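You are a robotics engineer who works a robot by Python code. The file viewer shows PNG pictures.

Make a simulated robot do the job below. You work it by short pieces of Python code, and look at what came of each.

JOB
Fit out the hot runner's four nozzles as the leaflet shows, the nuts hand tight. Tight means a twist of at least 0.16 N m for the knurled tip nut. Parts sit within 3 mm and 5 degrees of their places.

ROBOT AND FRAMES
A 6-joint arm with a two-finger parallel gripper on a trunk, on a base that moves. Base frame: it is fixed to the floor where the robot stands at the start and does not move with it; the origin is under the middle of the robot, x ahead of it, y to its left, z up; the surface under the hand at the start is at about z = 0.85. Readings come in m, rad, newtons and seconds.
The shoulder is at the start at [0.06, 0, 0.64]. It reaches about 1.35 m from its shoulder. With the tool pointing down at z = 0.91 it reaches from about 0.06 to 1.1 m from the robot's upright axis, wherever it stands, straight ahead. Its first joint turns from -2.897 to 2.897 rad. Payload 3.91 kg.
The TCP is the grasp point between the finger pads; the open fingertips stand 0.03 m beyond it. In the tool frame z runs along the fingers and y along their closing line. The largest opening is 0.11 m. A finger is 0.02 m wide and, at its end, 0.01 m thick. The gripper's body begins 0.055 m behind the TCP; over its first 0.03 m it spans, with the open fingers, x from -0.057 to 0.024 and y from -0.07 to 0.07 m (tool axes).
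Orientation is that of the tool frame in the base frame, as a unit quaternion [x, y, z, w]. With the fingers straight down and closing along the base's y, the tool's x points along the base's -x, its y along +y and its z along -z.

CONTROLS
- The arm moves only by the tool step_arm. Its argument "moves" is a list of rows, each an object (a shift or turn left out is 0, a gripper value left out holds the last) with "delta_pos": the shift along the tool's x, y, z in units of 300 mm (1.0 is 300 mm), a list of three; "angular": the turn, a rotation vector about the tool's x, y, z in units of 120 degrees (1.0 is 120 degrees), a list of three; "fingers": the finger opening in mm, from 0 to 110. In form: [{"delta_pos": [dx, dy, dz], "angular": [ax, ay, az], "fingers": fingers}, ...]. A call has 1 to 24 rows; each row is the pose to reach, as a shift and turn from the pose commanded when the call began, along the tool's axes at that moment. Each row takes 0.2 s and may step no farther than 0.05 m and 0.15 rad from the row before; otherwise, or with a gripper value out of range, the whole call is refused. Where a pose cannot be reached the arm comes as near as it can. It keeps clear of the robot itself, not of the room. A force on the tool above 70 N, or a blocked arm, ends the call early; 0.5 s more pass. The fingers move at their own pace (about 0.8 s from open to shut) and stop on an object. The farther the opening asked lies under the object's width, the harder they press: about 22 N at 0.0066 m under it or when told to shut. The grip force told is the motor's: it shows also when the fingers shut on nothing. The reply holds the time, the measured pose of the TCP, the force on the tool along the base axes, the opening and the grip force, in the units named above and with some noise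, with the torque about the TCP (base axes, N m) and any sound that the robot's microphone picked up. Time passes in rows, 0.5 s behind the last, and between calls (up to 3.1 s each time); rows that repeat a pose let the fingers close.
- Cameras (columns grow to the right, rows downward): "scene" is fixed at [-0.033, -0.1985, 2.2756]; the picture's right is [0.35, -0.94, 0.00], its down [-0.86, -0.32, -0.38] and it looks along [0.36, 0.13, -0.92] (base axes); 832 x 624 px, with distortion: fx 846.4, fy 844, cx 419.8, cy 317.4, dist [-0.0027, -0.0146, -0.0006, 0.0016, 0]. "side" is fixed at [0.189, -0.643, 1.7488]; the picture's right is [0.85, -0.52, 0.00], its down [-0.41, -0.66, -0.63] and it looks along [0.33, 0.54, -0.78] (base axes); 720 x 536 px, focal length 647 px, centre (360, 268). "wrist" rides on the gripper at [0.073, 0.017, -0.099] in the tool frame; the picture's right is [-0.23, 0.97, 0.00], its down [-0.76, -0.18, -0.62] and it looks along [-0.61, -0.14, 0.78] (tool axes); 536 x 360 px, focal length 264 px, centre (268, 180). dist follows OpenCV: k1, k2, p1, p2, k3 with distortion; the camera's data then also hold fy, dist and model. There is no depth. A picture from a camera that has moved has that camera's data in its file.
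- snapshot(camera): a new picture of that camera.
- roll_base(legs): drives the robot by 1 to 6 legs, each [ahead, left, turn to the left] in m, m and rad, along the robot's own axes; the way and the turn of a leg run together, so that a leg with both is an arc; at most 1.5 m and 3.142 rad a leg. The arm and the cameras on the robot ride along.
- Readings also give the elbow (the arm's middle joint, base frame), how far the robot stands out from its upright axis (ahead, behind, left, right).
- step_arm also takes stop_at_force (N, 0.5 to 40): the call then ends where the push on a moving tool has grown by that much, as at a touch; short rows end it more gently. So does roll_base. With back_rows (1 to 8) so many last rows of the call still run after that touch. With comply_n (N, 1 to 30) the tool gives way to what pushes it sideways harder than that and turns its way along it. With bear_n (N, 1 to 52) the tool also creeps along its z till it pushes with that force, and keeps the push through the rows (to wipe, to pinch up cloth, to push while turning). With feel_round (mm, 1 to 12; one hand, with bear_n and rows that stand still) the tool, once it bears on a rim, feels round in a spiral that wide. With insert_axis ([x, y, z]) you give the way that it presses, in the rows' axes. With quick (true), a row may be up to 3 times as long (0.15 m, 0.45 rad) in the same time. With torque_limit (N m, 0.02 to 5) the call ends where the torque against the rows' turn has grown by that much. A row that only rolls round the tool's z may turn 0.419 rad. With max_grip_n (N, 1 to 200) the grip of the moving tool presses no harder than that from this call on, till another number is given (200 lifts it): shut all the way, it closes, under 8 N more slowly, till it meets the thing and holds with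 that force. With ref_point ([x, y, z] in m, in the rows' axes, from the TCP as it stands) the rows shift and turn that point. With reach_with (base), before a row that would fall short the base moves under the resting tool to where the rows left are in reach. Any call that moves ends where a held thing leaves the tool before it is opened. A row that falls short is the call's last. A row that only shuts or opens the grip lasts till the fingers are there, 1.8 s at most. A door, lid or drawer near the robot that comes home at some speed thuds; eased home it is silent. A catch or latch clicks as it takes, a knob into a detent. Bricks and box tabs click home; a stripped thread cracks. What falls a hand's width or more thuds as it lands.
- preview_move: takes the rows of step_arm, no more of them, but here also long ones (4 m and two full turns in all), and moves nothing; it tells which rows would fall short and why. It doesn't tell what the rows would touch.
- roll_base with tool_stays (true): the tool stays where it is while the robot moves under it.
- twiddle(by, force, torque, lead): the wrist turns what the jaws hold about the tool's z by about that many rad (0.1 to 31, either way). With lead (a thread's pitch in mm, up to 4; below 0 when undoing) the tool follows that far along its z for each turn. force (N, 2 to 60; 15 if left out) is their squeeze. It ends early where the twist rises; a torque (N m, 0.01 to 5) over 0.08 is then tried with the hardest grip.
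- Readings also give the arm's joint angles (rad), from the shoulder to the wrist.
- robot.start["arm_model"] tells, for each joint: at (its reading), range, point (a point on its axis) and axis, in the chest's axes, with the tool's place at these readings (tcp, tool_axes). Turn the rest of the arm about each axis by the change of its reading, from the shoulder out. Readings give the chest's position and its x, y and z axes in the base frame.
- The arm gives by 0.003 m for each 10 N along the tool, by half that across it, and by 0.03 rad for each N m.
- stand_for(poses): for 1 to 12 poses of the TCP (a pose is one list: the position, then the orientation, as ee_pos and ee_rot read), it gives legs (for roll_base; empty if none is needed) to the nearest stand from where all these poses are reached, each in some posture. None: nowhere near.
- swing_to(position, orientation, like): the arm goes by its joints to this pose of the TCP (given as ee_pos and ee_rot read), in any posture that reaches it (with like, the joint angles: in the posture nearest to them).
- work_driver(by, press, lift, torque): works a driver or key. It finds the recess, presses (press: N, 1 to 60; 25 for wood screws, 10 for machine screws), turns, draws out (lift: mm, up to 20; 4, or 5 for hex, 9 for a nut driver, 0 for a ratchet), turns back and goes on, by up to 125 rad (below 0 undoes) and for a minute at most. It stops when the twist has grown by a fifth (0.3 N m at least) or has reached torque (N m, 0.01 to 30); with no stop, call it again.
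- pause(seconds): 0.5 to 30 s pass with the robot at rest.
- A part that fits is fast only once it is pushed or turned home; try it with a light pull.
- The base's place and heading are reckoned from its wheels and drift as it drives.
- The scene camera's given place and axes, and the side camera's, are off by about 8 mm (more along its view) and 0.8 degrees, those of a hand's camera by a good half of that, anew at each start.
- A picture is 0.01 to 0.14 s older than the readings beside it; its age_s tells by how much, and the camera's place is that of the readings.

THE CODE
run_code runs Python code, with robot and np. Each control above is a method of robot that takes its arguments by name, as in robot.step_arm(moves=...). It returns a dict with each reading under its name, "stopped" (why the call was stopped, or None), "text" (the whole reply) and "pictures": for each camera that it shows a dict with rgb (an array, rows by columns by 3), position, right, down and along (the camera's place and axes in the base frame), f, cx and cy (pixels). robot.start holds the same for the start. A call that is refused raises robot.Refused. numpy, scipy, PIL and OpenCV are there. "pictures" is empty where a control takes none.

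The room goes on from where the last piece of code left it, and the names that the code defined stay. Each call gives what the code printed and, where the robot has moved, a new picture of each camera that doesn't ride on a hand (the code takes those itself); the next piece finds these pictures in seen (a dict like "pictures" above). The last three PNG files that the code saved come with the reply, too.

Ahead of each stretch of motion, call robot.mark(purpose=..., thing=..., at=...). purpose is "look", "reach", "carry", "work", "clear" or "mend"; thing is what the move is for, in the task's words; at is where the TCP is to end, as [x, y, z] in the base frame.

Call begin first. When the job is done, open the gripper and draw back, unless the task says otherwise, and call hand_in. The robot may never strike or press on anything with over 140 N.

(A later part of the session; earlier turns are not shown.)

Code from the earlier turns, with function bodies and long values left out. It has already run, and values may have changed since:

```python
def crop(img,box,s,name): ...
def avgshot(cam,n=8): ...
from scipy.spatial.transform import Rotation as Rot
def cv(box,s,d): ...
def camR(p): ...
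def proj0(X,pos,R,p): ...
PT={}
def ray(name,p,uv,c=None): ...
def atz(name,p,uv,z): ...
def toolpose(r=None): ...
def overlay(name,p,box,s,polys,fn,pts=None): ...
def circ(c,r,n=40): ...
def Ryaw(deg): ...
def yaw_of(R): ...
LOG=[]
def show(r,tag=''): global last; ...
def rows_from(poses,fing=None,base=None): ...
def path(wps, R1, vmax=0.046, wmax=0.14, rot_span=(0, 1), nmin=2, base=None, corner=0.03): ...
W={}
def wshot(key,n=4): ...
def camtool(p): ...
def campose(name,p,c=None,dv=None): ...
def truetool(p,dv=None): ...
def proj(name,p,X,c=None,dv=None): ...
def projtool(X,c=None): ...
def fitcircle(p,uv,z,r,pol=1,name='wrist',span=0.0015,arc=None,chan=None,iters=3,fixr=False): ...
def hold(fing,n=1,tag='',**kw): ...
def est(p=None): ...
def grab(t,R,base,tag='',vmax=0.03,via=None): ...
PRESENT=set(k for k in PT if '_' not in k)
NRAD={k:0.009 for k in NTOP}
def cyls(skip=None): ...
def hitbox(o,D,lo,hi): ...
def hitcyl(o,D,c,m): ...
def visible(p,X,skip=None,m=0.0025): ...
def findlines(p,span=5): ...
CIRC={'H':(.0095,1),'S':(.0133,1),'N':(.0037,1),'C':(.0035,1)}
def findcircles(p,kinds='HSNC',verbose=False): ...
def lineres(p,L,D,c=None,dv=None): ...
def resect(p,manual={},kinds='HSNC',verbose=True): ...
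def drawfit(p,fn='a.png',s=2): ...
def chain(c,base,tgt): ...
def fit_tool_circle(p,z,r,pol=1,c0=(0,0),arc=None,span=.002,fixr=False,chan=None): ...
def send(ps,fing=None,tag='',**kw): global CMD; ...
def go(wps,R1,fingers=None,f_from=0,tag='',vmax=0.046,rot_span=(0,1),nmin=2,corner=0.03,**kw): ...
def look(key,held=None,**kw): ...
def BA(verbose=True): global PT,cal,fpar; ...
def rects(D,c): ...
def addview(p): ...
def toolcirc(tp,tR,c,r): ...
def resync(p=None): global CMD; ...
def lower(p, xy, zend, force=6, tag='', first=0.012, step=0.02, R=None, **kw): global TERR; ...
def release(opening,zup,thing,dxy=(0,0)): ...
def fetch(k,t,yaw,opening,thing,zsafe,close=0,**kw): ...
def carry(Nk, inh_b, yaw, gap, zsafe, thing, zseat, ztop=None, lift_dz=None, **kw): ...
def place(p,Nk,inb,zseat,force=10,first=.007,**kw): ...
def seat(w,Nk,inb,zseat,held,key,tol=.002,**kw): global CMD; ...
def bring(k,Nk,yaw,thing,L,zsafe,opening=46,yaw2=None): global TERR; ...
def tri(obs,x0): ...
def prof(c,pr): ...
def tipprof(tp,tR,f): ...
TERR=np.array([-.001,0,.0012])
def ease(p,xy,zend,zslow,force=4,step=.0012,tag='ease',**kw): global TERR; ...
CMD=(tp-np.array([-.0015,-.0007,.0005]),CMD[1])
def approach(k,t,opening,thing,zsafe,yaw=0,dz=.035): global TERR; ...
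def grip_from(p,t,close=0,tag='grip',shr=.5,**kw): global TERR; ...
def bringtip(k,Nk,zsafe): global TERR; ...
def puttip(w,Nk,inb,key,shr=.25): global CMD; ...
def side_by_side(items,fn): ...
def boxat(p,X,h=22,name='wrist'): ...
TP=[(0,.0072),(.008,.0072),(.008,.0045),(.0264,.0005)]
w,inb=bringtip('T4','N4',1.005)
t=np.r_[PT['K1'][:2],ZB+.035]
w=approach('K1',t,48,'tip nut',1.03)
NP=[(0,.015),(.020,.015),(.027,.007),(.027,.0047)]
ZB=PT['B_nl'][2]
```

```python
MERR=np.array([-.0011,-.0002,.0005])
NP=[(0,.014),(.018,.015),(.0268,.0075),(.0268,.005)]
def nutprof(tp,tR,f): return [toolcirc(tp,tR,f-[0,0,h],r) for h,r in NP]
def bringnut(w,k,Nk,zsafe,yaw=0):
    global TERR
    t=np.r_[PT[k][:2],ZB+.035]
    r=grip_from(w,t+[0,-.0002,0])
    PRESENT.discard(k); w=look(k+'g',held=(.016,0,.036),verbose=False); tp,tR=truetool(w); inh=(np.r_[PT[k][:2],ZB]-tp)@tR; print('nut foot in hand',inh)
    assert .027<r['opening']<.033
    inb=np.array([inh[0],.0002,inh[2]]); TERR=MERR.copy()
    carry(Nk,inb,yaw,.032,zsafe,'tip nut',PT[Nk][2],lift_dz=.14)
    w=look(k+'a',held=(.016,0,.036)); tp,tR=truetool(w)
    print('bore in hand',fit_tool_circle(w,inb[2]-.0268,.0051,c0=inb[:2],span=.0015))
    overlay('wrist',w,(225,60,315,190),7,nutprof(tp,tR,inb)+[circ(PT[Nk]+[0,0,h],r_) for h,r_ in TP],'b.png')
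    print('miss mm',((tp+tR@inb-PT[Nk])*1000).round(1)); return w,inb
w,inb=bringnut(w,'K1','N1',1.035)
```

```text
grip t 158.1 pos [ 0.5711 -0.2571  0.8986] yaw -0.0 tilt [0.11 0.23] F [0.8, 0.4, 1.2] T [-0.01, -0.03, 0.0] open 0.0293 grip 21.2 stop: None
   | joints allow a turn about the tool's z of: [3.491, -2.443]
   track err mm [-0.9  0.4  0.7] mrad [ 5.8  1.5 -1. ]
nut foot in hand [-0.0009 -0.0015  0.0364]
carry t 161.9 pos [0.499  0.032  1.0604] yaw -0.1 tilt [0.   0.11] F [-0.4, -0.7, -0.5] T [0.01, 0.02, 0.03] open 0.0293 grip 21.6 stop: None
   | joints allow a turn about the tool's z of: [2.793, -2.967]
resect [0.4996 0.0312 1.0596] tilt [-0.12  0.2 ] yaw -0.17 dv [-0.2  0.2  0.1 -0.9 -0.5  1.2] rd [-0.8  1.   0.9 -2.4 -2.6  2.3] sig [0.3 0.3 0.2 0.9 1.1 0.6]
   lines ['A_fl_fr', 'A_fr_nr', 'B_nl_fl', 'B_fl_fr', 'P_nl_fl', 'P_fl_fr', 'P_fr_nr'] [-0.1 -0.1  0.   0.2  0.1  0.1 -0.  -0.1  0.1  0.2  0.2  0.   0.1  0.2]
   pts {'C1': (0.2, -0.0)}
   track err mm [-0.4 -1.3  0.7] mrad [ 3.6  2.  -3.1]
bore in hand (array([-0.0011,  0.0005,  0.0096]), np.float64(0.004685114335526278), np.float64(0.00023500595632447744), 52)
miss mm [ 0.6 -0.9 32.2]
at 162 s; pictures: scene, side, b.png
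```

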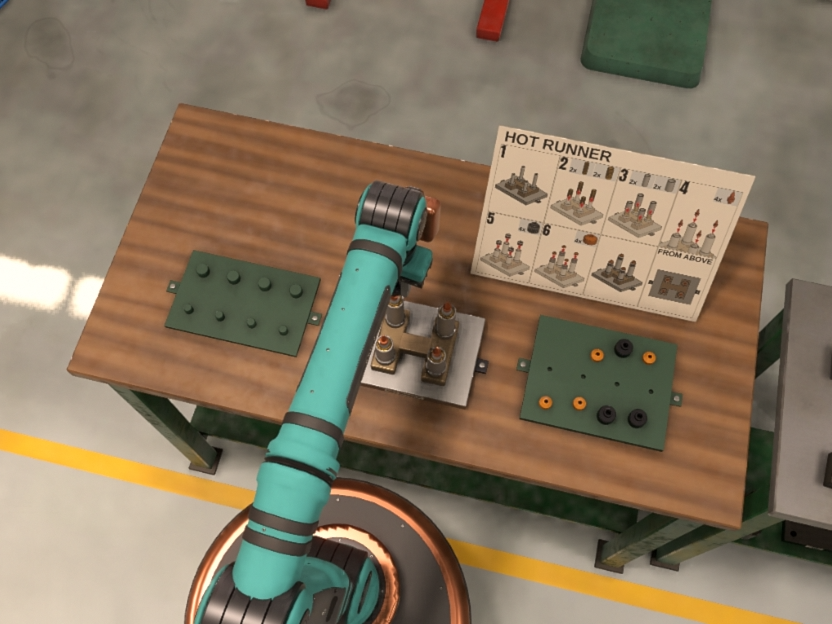

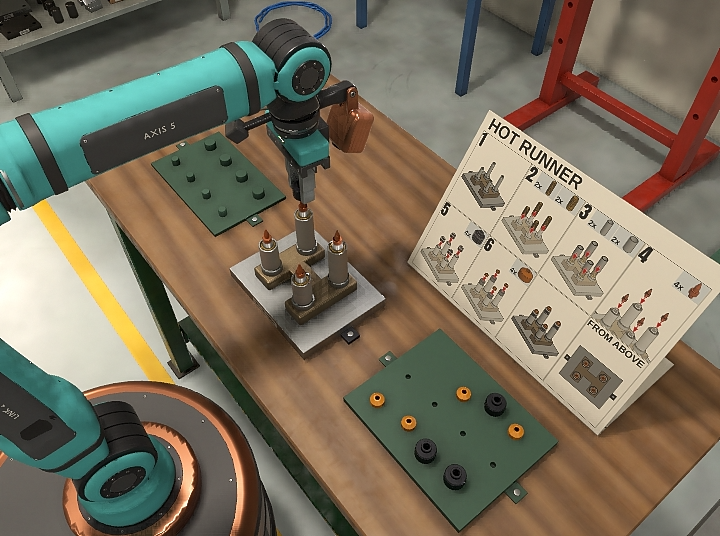

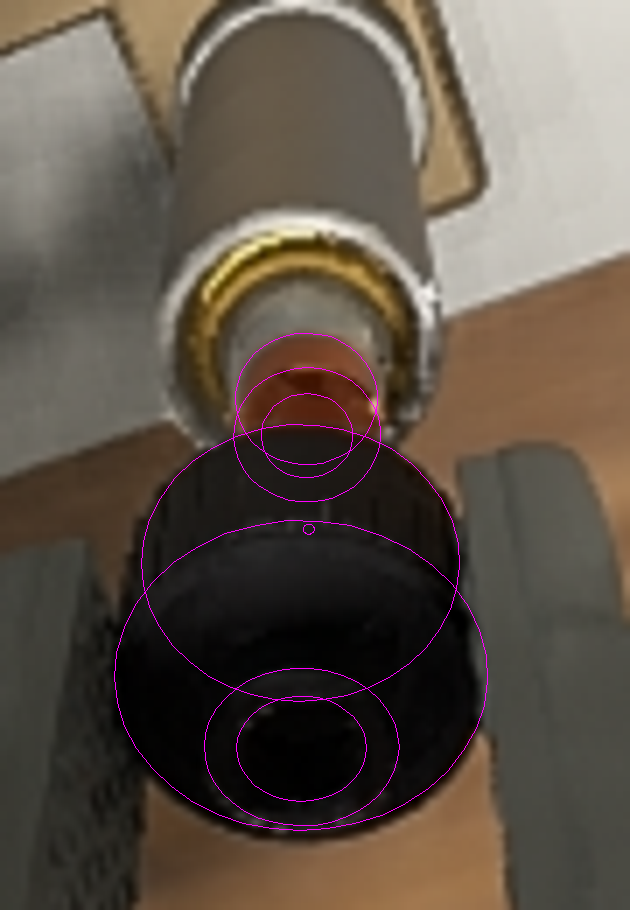

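```python
def putnut(w,Nk,inb,key,zend=-.006,force=5,shr=.35,zslow=.009,step=.0016):
    global CMD
    tp,tR=truetool(w); e=tp-CMD[0]; ZN=PT[Nk][2]
    xy=PT[Nk][:2]-(tR@inb)[:2]-shr*(MERR-e)[:2]
    r=ease(w,xy,ZN+inb[2]+zend,ZN+inb[2]+zslow,force=force,step=step)
    p=look(key,held=(.016,0,.036),verbose=False); tp,tR=truetool(p); m=tp+tR@inb-PT[Nk]; print('foot from nozzle top mm',(m*1000).round(1))
    if r['stopped']: CMD=(np.r_[LASTXY(),tp[2]-TERR[2]],CMD[1])
    overlay('wrist',p,(225,70,315,200),6,nutprof(tp,tR,inb)+[circ(PT[Nk]+[0,0,.0264],.0005)],'a.png')
    return p
_send=send
def send(ps,fing=None,tag='',**kw):
    global _lastps; _lastps=ps
    return _send(ps,fing,tag,**kw)
LASTXY=lambda: np.array(_lastps[-1][0][:2])
inb[0]=-.001
w=putnut(w,'N1',inb,'k1b')
```

```text
ease t 165.4 pos [0.4988 0.0331 1.0245] yaw -0.3 tilt [-0.11  0.11] F [1.8, -1.8, 0.3] T [-0.09, 0.02, 0.01] open 0.0289 grip 21.7 stop: stopped in row 15: the force on the tool changed by as much as was asked; the commanded pose now lies on the row's line, as far along as the tool got
   | joints allow a turn about the tool's z of: [2.793, -2.967]
   | stopped in row 15: the force on the tool changed by as much as was asked; the commanded pose now lies on the row's line, as far along as the tool got
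   track err mm [-0.3 -1.5  0.4] mrad [ 1.1  3.5 -3. ]
foot from nozzle top mm [-0.4  0.1 -2.8]
at 165 s; pictures: scene, side, a.png
```

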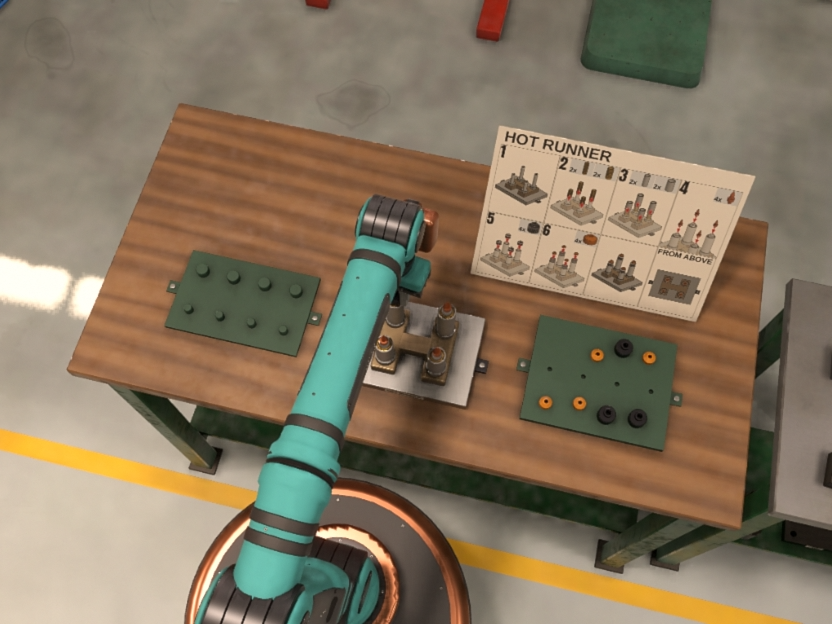

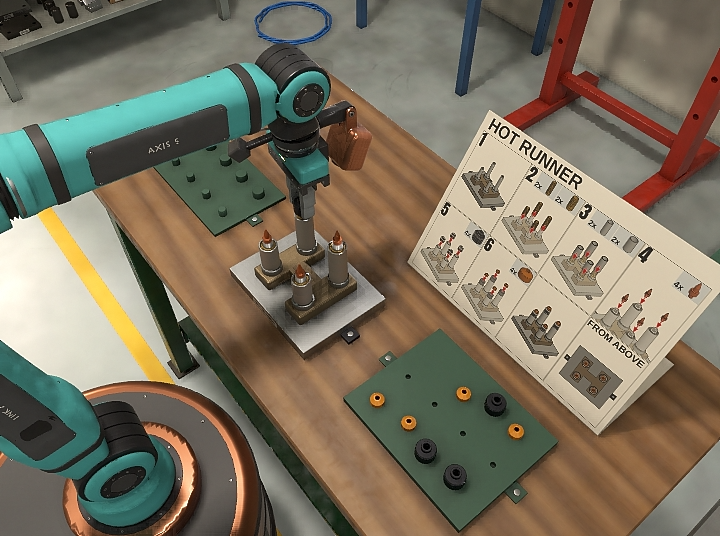

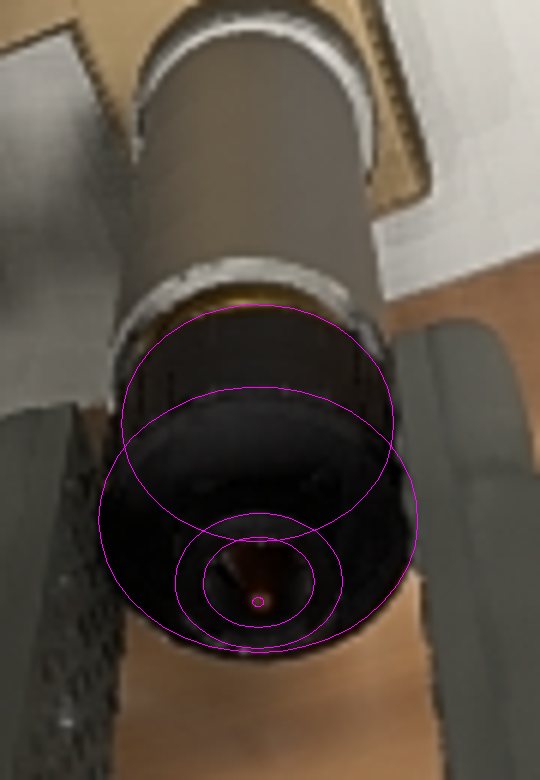

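```python
tp,tR=truetool(w); print(tp,CMD[0],PT['N1'])
robot.mark(purpose='work',thing='tip nut',at=[float(PT['N1'][0]),float(PT['N1'][1]),float(tp[2]-.006)])
r=send([(CMD[0]+[.0012,-.0002,-.0008],CMD[1])],None,'press')
r=show(robot.twiddle(by=6.283,force=15,torque=0.24,lead=1.5),'twiddle')
w=look('k1c',held=(.016,0,.036)); tp,tR=truetool(w)
s=avgshot('side',4)
def nutat(Nk,dz): return [circ(PT[Nk]+[0,0,dz+h],r_) for h,r_ in NP]
side_by_side([('wrist',w,(225,70,315,200),6,nutat('N1',-.0043)),('side',s,boxat(s,PT['N1'],30,'side'),12,nutat('N1',-.0043))],'a.png')
```

```text
[0.4986 0.0324 1.0245] [0.4995 0.0331 1.0238] [0.4998 0.0325 0.991 ]
press t 165.9 pos [0.4988 0.0331 1.0245] yaw -0.2 tilt [-0.23  0.12] F [-2.3, -1.4, 1.1] T [-0.1, 0.06, -0.05] open 0.0289 grip 21.6 stop: None
   | joints allow a turn about the tool's z of: [2.793, -2.967]
twiddle t 193.4 pos [0.5009 0.0318 1.022 ] yaw -0.2 tilt [0.23 0.23] F [-0.3, 0.4, 0.7] T [0.0, -0.03, -0.01] open 0.0455 grip 0.1 stop: None
   | mean force: [0.01, 0.06, 0.16]
   | fingers rolled: 6.283
   | strokes: 4
resect [0.5005 0.032  1.0224] tilt [0.07 0.28] yaw -0.23 dv [ 1.  -0.1  0.7 -1.1 -1.   0.3] rd [ 1.4 -0.4  0.3 -2.  -3.8  0.2] sig [0.3 0.2 0.2 0.8 1.2 0.5]
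   lines ['A_fl_fr', 'A_fr_nr', 'B_nl_fl', 'B_fl_fr', 'P_nl_fl', 'P_fl_fr', 'P_fr_nr'] [-0.1 -0.   0.   0.1 -0.   0.   0.  -0.1  0.2  0.1  0.2 -0.1  0.1  0.1]
   pts {'C1': (0.1, 0.0)}
   track err mm [-0.2 -0.8 -0.6] mrad [ 4.9 -1.2 -3.9]
at 193 s; pictures: scene, side, a.png
```

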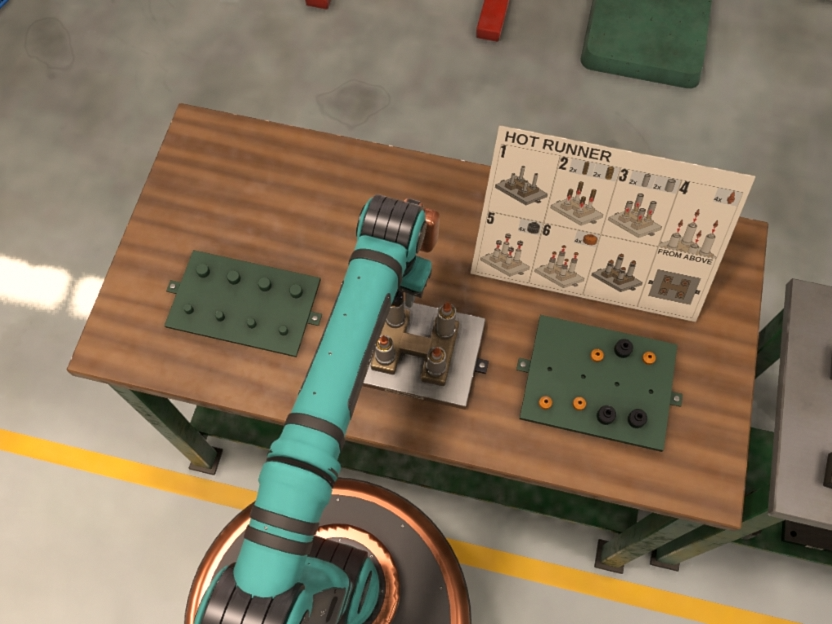

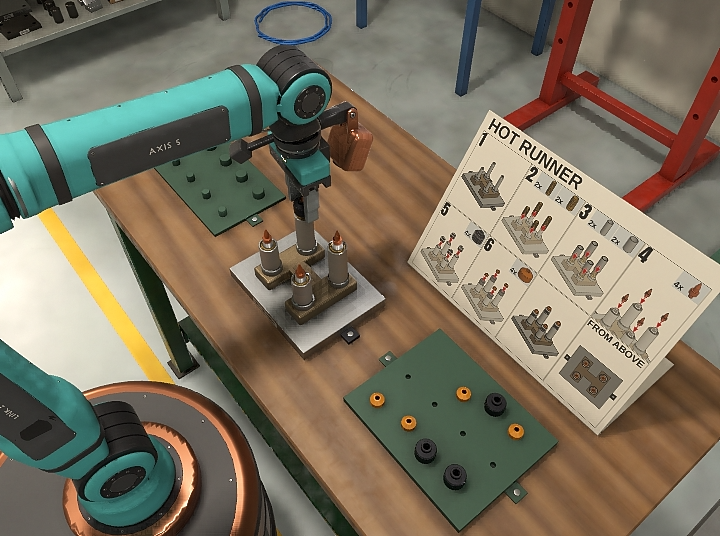

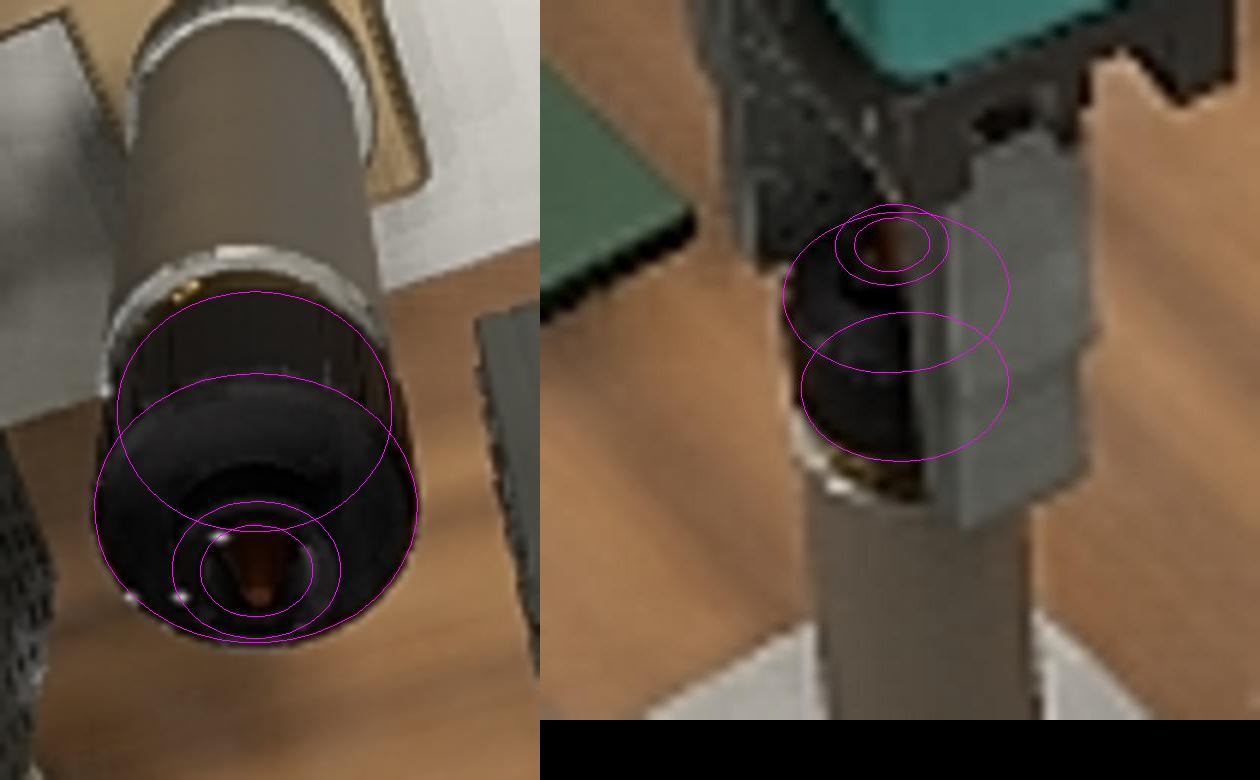

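```python
r=show(robot.twiddle(by=25,force=15,torque=0.24,lead=1.5),'twiddle')
w=look('k1d',held=(.016,0,.036)); tp,tR=truetool(w)
s=avgshot('side',4)
dz=tp[2]-1.0224-.0043; print(dz)
side_by_side([('wrist',w,(225,70,315,200),6,nutat('N1',dz)),('side',s,boxat(s,PT['N1'],30,'side'),12,nutat('N1',dz))],'a.png')
```

```text
twiddle t 253.2 pos [0.5003 0.033  1.0181] yaw -140.0 tilt [ 0.95 -0.26] F [0.6, 0.1, 0.0] T [0.05, -0.01, -0.01] open 0.0455 grip 0.0 stop: None
   | mean force: [0.18, 0.08, -0.01]
   | fingers rolled: 18.151
   | strokes: 7
resect [0.5001 0.0324 1.0166] tilt [ 0.92 -0.36] yaw -140.13 dv [ 0.8 -0.4  0.6  0.3  1.3  0.4] rd [1.  0.2 2.  1.9 0.8 2.4] sig [0.3 0.2 0.2 0.8 1.1 0.7]
   lines ['A_fr_nr', 'A_nr_nl', 'B_nl_fl', 'B_nr_nl', 'P_nl_fl', 'P_fl_fr', 'P_fr_nr'] [ 0.1  0.2  0.3  0.4  0.1  0.   0.3  0.3 -0.1  0.   0.6  0.5 -0.  -0.1]
   pts {'C4': (-0.4, 0.1)}
   track err mm [-0.7 -0.4 -6.4] mrad [   16.9   -14.8 -2445.6]
-0.010061329185281161
at 253 s; pictures: scene, side, a.png
```

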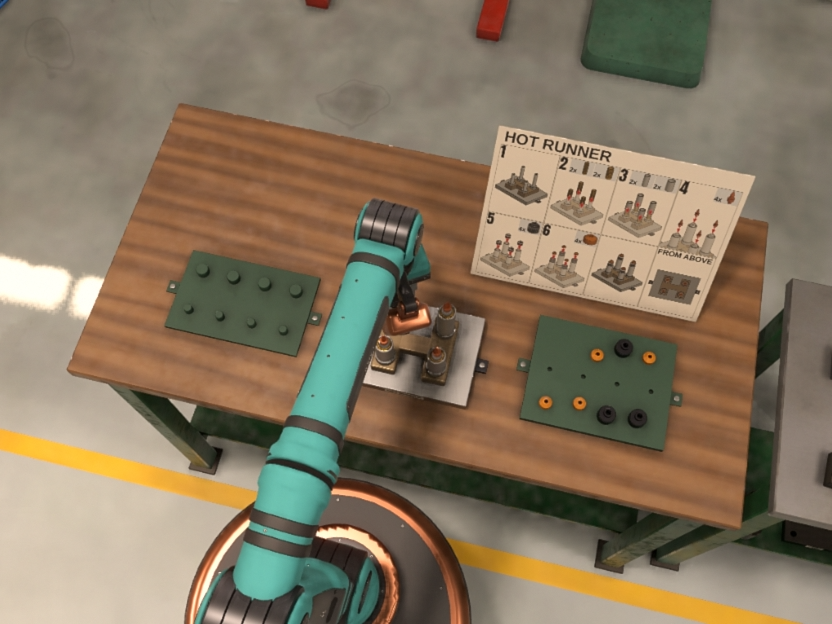

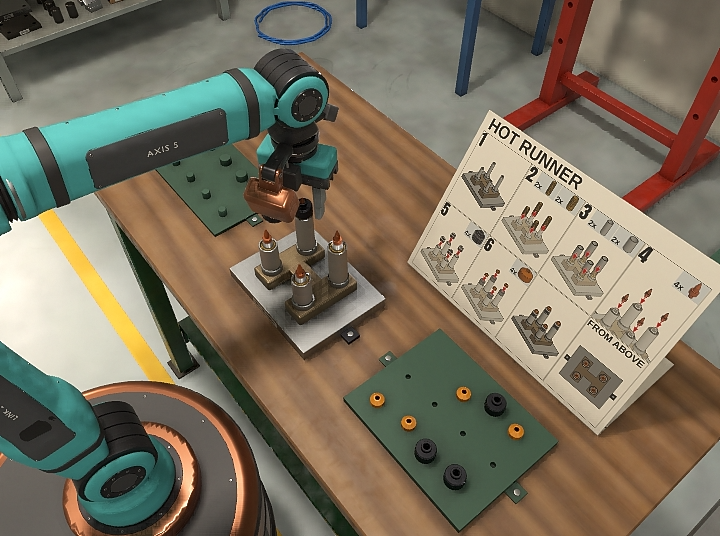

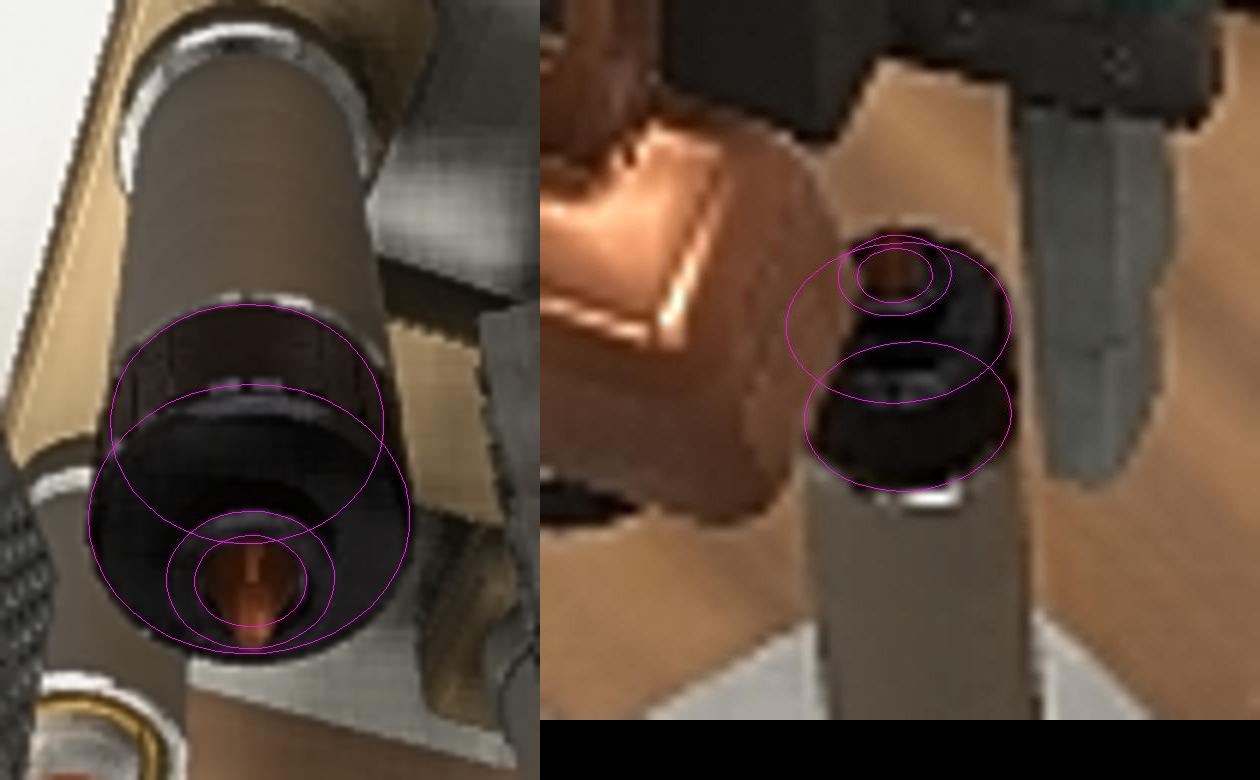

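```python
print(LOG[-1])
def rollback(p,Nk,z,yaw=0,tag='back'):
    global CMD
    tp,tR=truetool(p); CMD=(tp.copy(),tR)
    a=np.radians(yaw_of(tR)-yaw)   # about the tool's z (down)
    n=max(1,int(np.ceil((abs(a)-.1)/.41))); a1=a-np.sign(a)*min(.1,abs(a))
    ps=[(CMD[0],tR@Rot.from_rotvec([0,0,a1*i/n]).as_matrix()) for i in range(1,n+1)]
    ps.append((np.r_[PT[Nk][:2]-[0,.0002],z],Ryaw(yaw)))
    return send(ps,None,tag)
r=rollback(w,'N1',1.017)
w=look('k1e',held=(.016,0,.036))
```

```text
time_s: 253.2
ee_pos: [0.5003, 0.033, 1.0181]
ee_rot: [0.94, 0.342, 0.007, 0.005]
contact_force: [0.6, 0.1, 0.0]
mean force: [0.18, 0.08, -0.01]
torque: [0.05, -0.01, -0.01]
opening: 0.0455
grasp_force: 0.0
joint angles: [-0.077, -0.269, 0.0, 1.925, -0.007, 1.47, 2.524]
elbow: [-0.0531, -0.0089, 1.2229]
robot x, y, heading: [-0.0006, 0.0033, 0.003]
stands out: [0.591, 0.305, 0.305, 0.305]
chest position: [0.0613, 0.0001, 0.6387]
chest axes: [[1.0, 0.0, -0.0017], [0.0, 1.0, -0.0001], [0.0017, 0.0001, 1.0]]
fingers rolled: 18.151
strokes: 7
back t 255.2 pos [0.4982 0.0318 1.0172] yaw -0.2 tilt [-0.11  0.11] F [0.2, -0.3, 0.4] T [-0.01, 0.02, -0.02] open 0.0455 grip 0.0 stop: None
   | joints allow a turn about the tool's z of: [2.793, -2.967]
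resect [0.4991 0.0315 1.0175] tilt [-0.17  0.11] yaw -0.22 dv [ 0.1  0.5 -0.3 -0.2 -0.2  0.9] rd [-0.8  0.7 -0.6  0.  -1.3  0.7] sig [0.2 0.2 0.2 0.7 1.1 0.5]
   lines ['A_fl_fr', 'A_fr_nr', 'B_nl_fl', 'B_fl_fr', 'P_nl_fl', 'P_fl_fr', 'P_fr_nr'] [-0.1 -0.   0.   0.2  0.   0.  -0.1 -0.1  0.1  0.2  0.2  0.1  0.   0.2]
   pts {'C1': (0.1, 0.1)}
   track err mm [-0.7 -0.8  0.5] mrad [ 1.8  3.  -3.8]
at 255 s; pictures: scene, side
```

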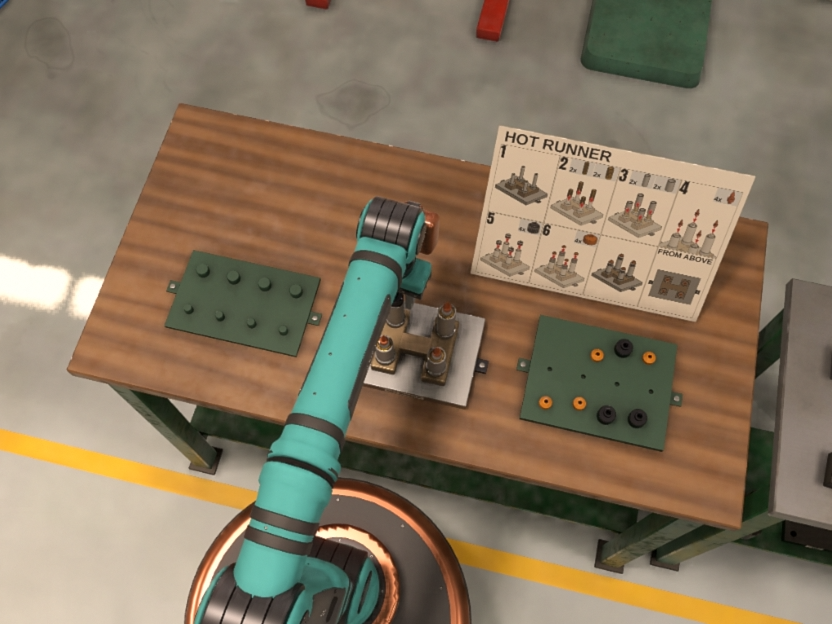

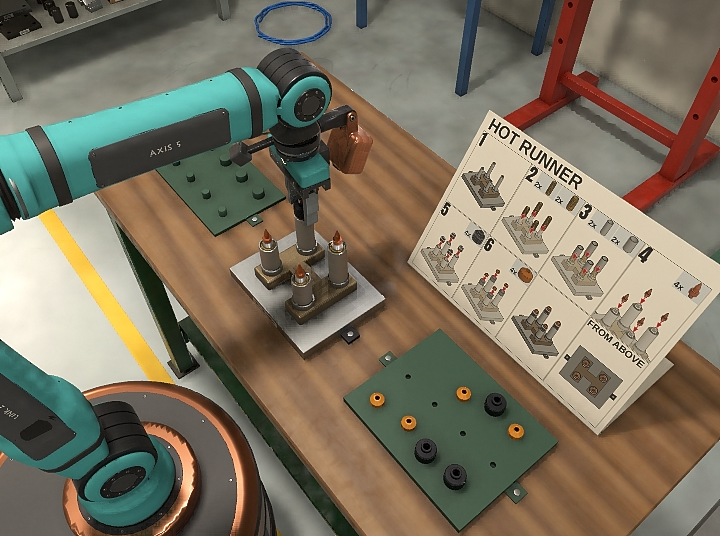

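```python
r=show(robot.twiddle(by=12,force=15,torque=0.24,lead=1.5),'twiddle')
w=look('k1f',held=(.016,0,.036)); tp,tR=truetool(w)
s=avgshot('side',4)
side_by_side([('wrist',w,(225,70,315,200),6,nutat('N1',-.010)),('side',s,boxat(s,PT['N1'],30,'side'),12,nutat('N1',-.010))],'a.png')
```

```text
twiddle t 266.6 pos [0.4997 0.0327 1.0166] yaw -35.6 tilt [-0.48  0.39] F [0.1, 0.3, -0.6] T [0.01, -0.02, 0.02] open 0.0453 grip 0.0 stop: the twist at the wrist rose to the torque asked for
   | mean force: [0.16, 0.09, -0.15]
   | fingers rolled: 0.297
   | strokes: 2
   | stopped: the twist at the wrist rose to the torque asked for
resect [0.4994 0.0328 1.0175] tilt [-0.55  0.44] yaw -35.76 dv [-0.3  0.4  0.3 -0.  -0.4  0.2] rd [ 0.   0.3 -0.6 -0.8 -1.8  2.4] sig [0.2 0.2 0.3 1.  1.2 0.6]
   lines ['B_nr_nl', 'P_nl_fl', 'P_fl_fr', 'P_fr_nr', 'P_nr_nl'] [ 0.  -0.1 -0.  -0.   0.1  0.2 -0.2 -0.1  0.1  0.2]
   pts {'C3': (-0.1, 0.1)}
   track err mm [-0.4  0.5  0.5] mrad [   4.4   11.7 -624.2]
at 267 s; pictures: scene, side, a.png
```

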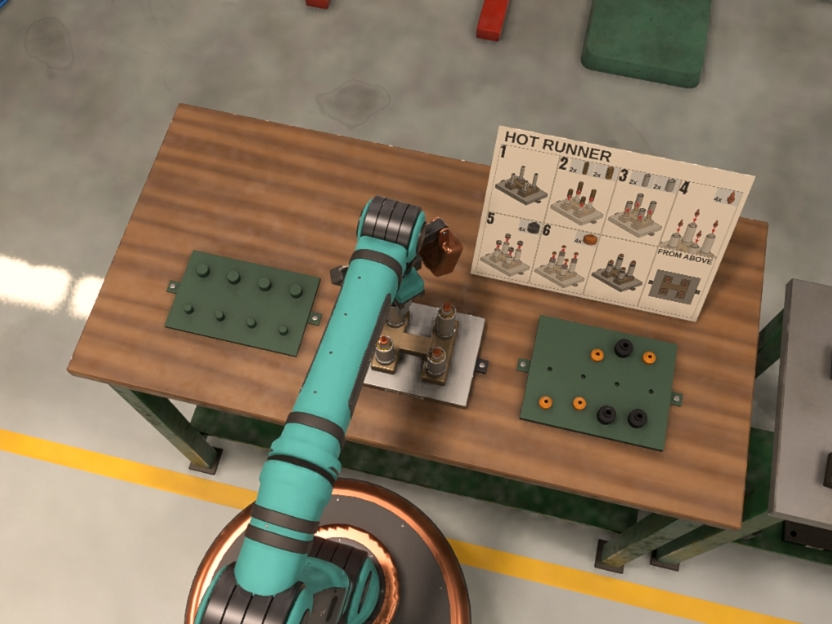

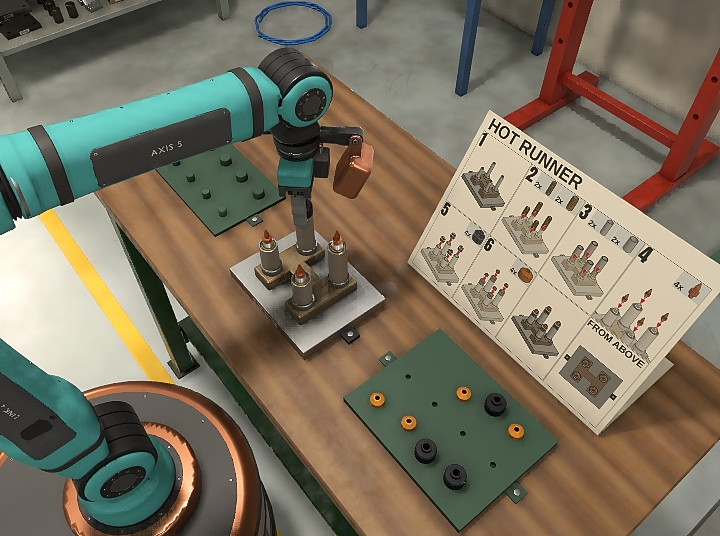

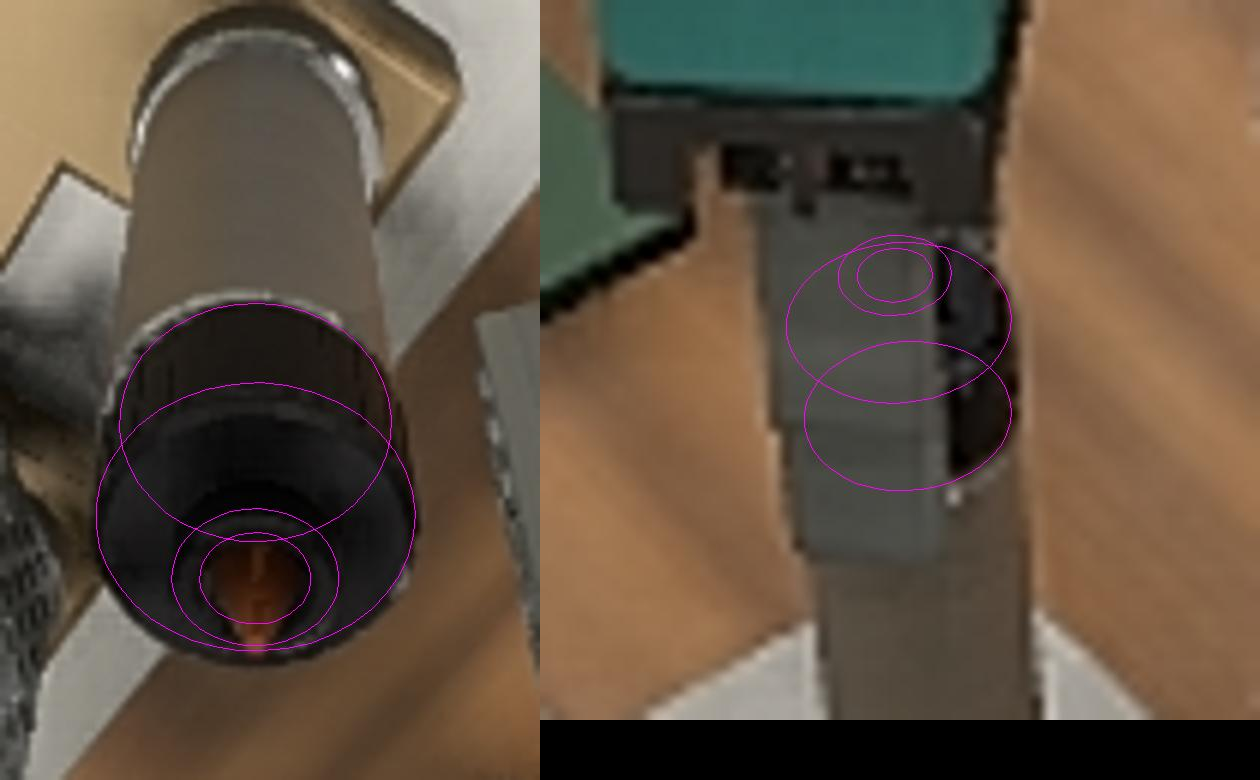

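```python
NRAD['N1']=.016
def leave(p,zup,thing):
    global CMD
    tp,tR=truetool(p); CMD=(tp-np.array([-.0005,-.0003,.0005]),tR); end=np.r_[CMD[0][:2],zup]
    robot.mark(purpose='clear',thing=thing,at=[float(v) for v in end])
    y=yaw_of(tR); y2=y-np.sign(y)*min(abs(y),15)
    return go([end],Ryaw(y2),vmax=.035,tag='leave')
r=leave(w,1.06,'tip nut')
w=approach('K2',np.r_[PT['K2'][:2],ZB+.035],48,'tip nut',1.05)
w,inb=bringnut(w,'K2','N2',1.035,yaw=45)
```

```text
leave t 267.6 pos [0.5003 0.0322 1.0609] yaw -21.1 tilt [ 0.07 -0.25] F [0.4, -0.7, -0.2] T [0.01, 0.0, -0.01] open 0.0453 grip 0.0 stop: None
   | joints allow a turn about the tool's z of: [2.443, -3.316]
approach t 271.2 pos [ 0.6008 -0.3654  0.9317] yaw -0.5 tilt [ 0.23 -0.  ] F [-0.6, -0.7, -0.2] T [-0.04, 0.0, 0.02] open 0.0483 grip 0.1 stop: None
   | joints allow a turn about the tool's z of: [3.491, -2.269]
   track err mm [-1.1 -3.3  0.4] mrad [ 0.7 -3.8 -8.4]
grip t 273.3 pos [ 0.6005 -0.361   0.8967] yaw -0.2 tilt [0.   0.23] F [-0.2, 0.7, 1.2] T [-0.03, 0.01, 0.0] open 0.0292 grip 21.9 stop: None
   | joints allow a turn about the tool's z of: [3.491, -2.269]
   track err mm [-0.6 -0.4  1. ] mrad [ 2.6 -0.8 -4.5]
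nut foot in hand [ 0.0005 -0.0012  0.0355]
carry t 276.8 pos [ 0.5119 -0.0565  1.0592] yaw 44.9 tilt [ 0.09 -0.21] F [0.1, -0.1, -0.3] T [0.02, 0.0, -0.03] open 0.0292 grip 22.1 stop: None
   | joints allow a turn about the tool's z of: [3.84, -2.094]
resect [ 0.5118 -0.057   1.0587] tilt [ 0.12 -0.19] yaw 44.99 dv [ 0.   0.7 -0.   0.4 -0.1  0.4] rd [ 0.1  1.2  0.5 -0.   0.5 -0.7] sig [0.3 0.3 0.2 0.9 1.1 0.7]
   lines ['A_fl_fr', 'A_fr_nr', 'B_nl_fl', 'B_fl_fr', 'P_nl_fl', 'P_fl_fr', 'P_fr_nr'] [-0.1 -0.1 -0.3 -0.1  0.  -0.   0.  -0.1 -0.5 -0.1  0.3 -0.   0.1 -0.3]
   pts {}
   track err mm [-1.1 -0.8  0.7] mrad [-3.3 -2.1 -0.2]
bore in hand (array([0.0003, 0.0003, 0.0087]), np.float64(0.004635706465105149), np.float64(0.00019561071973124653), 55)
miss mm [ 0.1 -0.7 32.2]
at 277 s; pictures: scene, side, b.png
```

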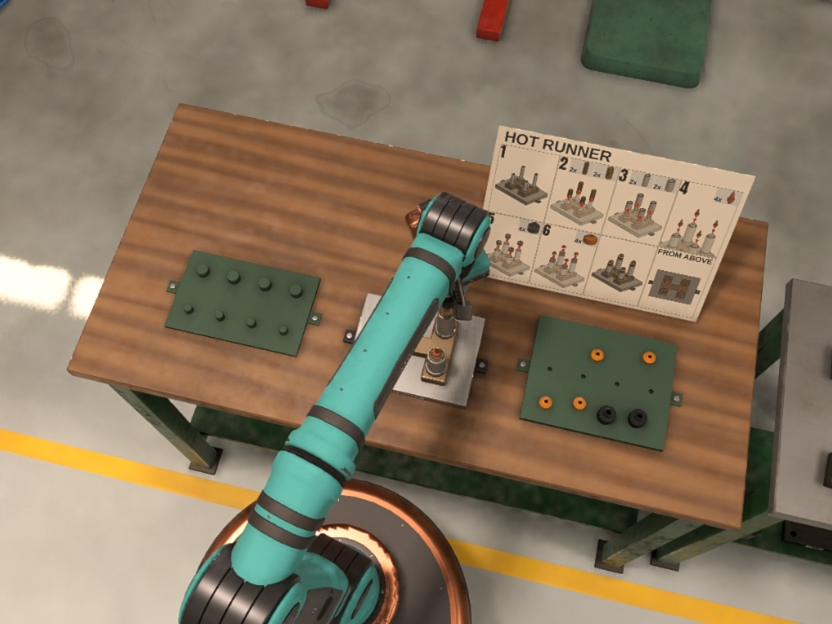

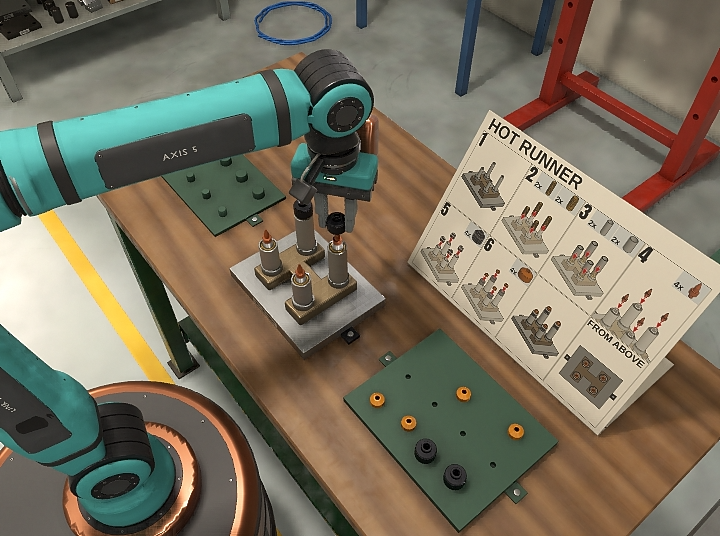

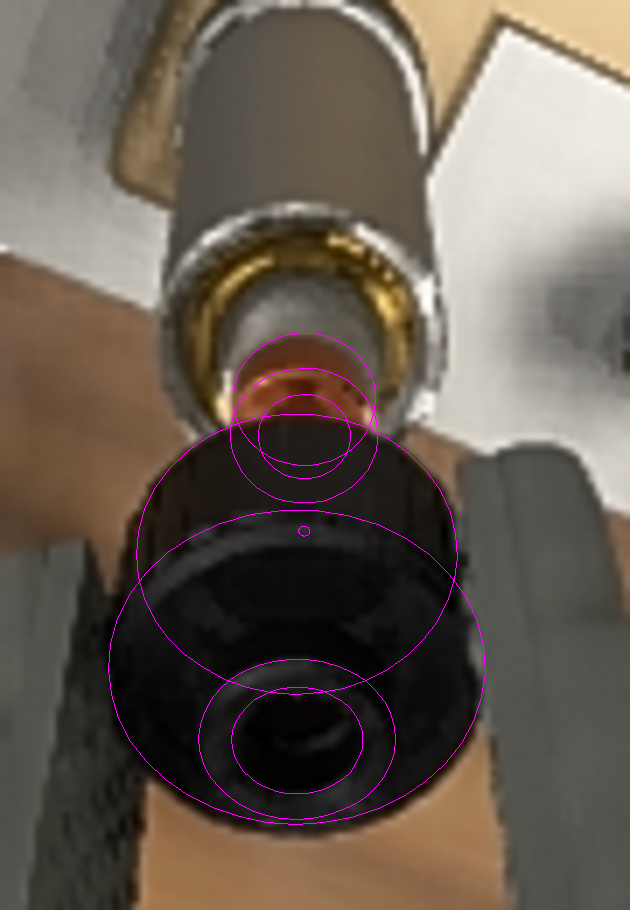

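```python
inb[0]=.0004
w=putnut(w,'N2',inb,'k2b',zend=-.0038,force=9,zslow=.008,step=.002)
tp,tR=truetool(w); foot=tp[2]-inb[2]-PT['N2'][2]
assert -.0045<foot<-.002
def screw(Nk,key,by=31):
    r=show(robot.twiddle(by=by,force=15,torque=0.24,lead=1.5),'twiddle')
    w=look(key,held=(.016,0,.036),verbose=False); tp,tR=truetool(w); print('tcp-axis mm',((tp-PT[Nk])*1000).round(1))
    s=avgshot('side',4)
    side_by_side([('wrist',w,(225,70,315,200),5,nutat(Nk,-.009)),('side',s,boxat(s,PT[Nk],30,'side'),10,nutat(Nk,-.009))],'a.png')
    return r,w
robot.mark(purpose='work',thing='tip nut',at=[float(PT['N2'][0]),float(PT['N2'][1]),float(tp[2]-.006)])
r,w=screw('N2','k2c')
```

```text
ease t 279.4 pos [ 0.5114 -0.0567  1.0252] yaw 44.9 tilt [ 0.09 -0.21] F [0.4, 1.1, 4.9] T [0.06, 0.05, 0.01] open 0.0292 grip 21.5 stop: None
   | joints allow a turn about the tool's z of: [3.84, -2.094]
   track err mm [-1.1 -0.7  1.8] mrad [-2.8 -1.8  0.4]
foot from nozzle top mm [-0.  -0.1 -2.7]
twiddle t 339.5 pos [ 0.5114 -0.056   1.0196] yaw -154.9 tilt [-0.42 -0.21] F [-0.1, 0.5, -0.2] T [0.02, 0.01, -0.01] open 0.0455 grip 0.1 stop: None
   | mean force: [0.52, -0.02, -1.33]
   | fingers rolled: 19.199
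   | strokes: 7
   track err mm [-0.5 -1.3 -2.5] mrad [  10.1    8.7 2792.1]
tcp-axis mm [ 0.9 -0.4 28.5]
at 340 s; pictures: scene, side, a.png
```

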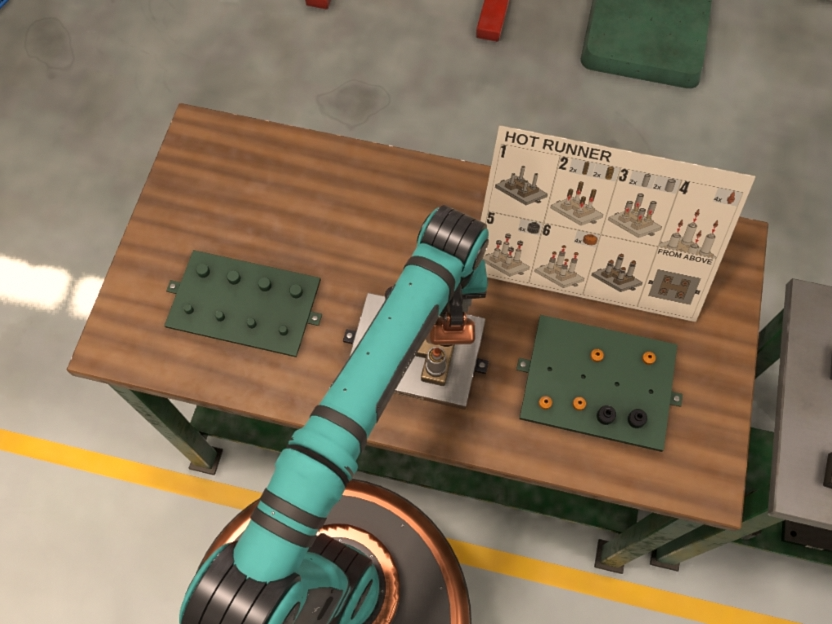

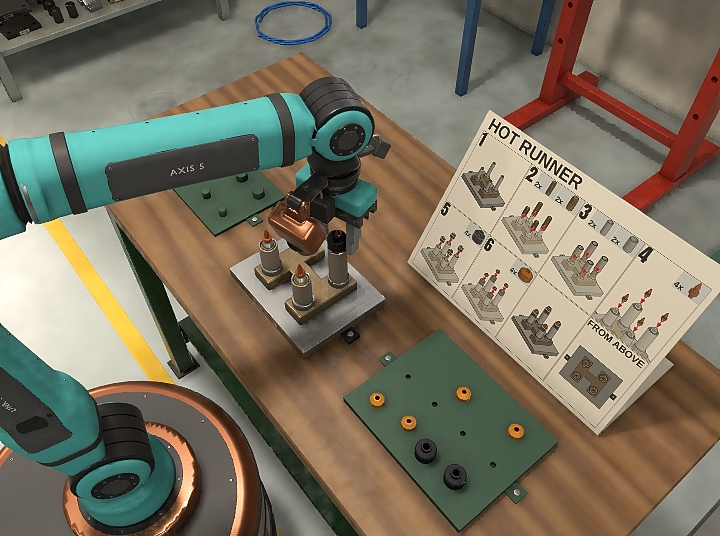

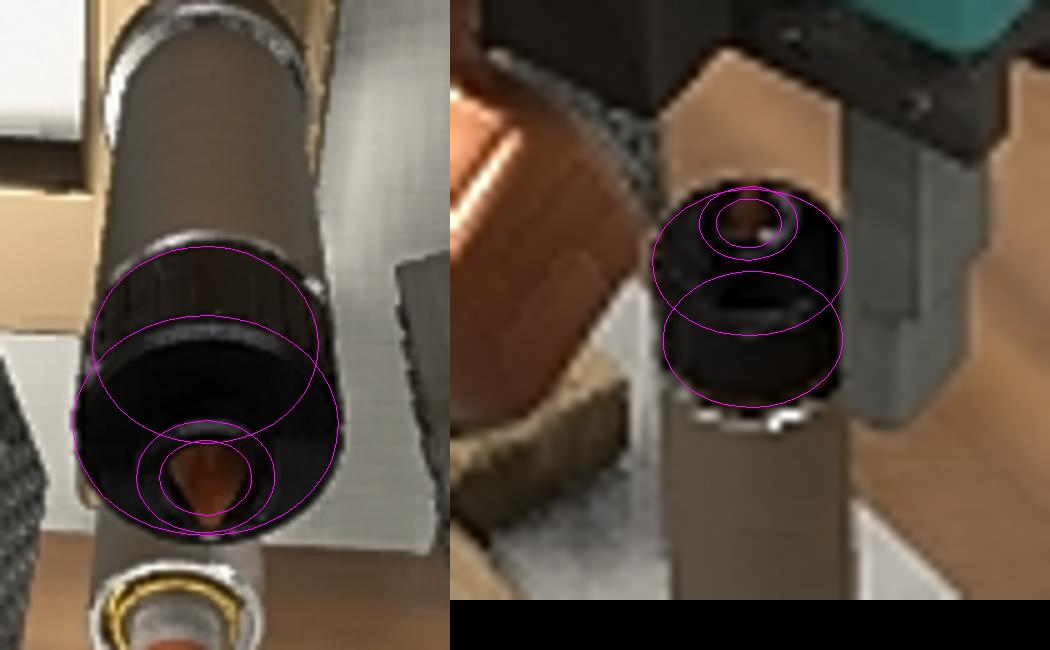

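```python
r=rollback(w,'N2',truetool(w)[0][2]-.0005,yaw=45)
r,w=screw('N2','k2d',by=20)
```

```text
back t 342.1 pos [ 0.5109 -0.057   1.0191] yaw 45.0 tilt [ 0.15 -0.06] F [0.2, 0.5, -0.2] T [0.01, 0.02, -0.01] open 0.0455 grip 0.2 stop: None
   | joints allow a turn about the tool's z of: [3.84, -2.094]
twiddle t 375.3 pos [ 0.5117 -0.0565  1.0172] yaw -53.6 tilt [-0.2  0.1] F [0.1, -0.1, -0.4] T [0.0, -0.03, -0.01] open 0.0456 grip 0.0 stop: the twist at the wrist rose to the torque asked for
   | mean force: [0.25, 0.25, 0.25]
   | fingers rolled: 5.62
   | strokes: 5
   | stopped: the twist at the wrist rose to the torque asked for
   track err mm [ 0.4  0.7 -1.7] mrad [   -2.      6.3 -1722.3]
tcp-axis mm [ 0.4  0.5 26.4]
at 375 s; pictures: scene, side, a.png
```

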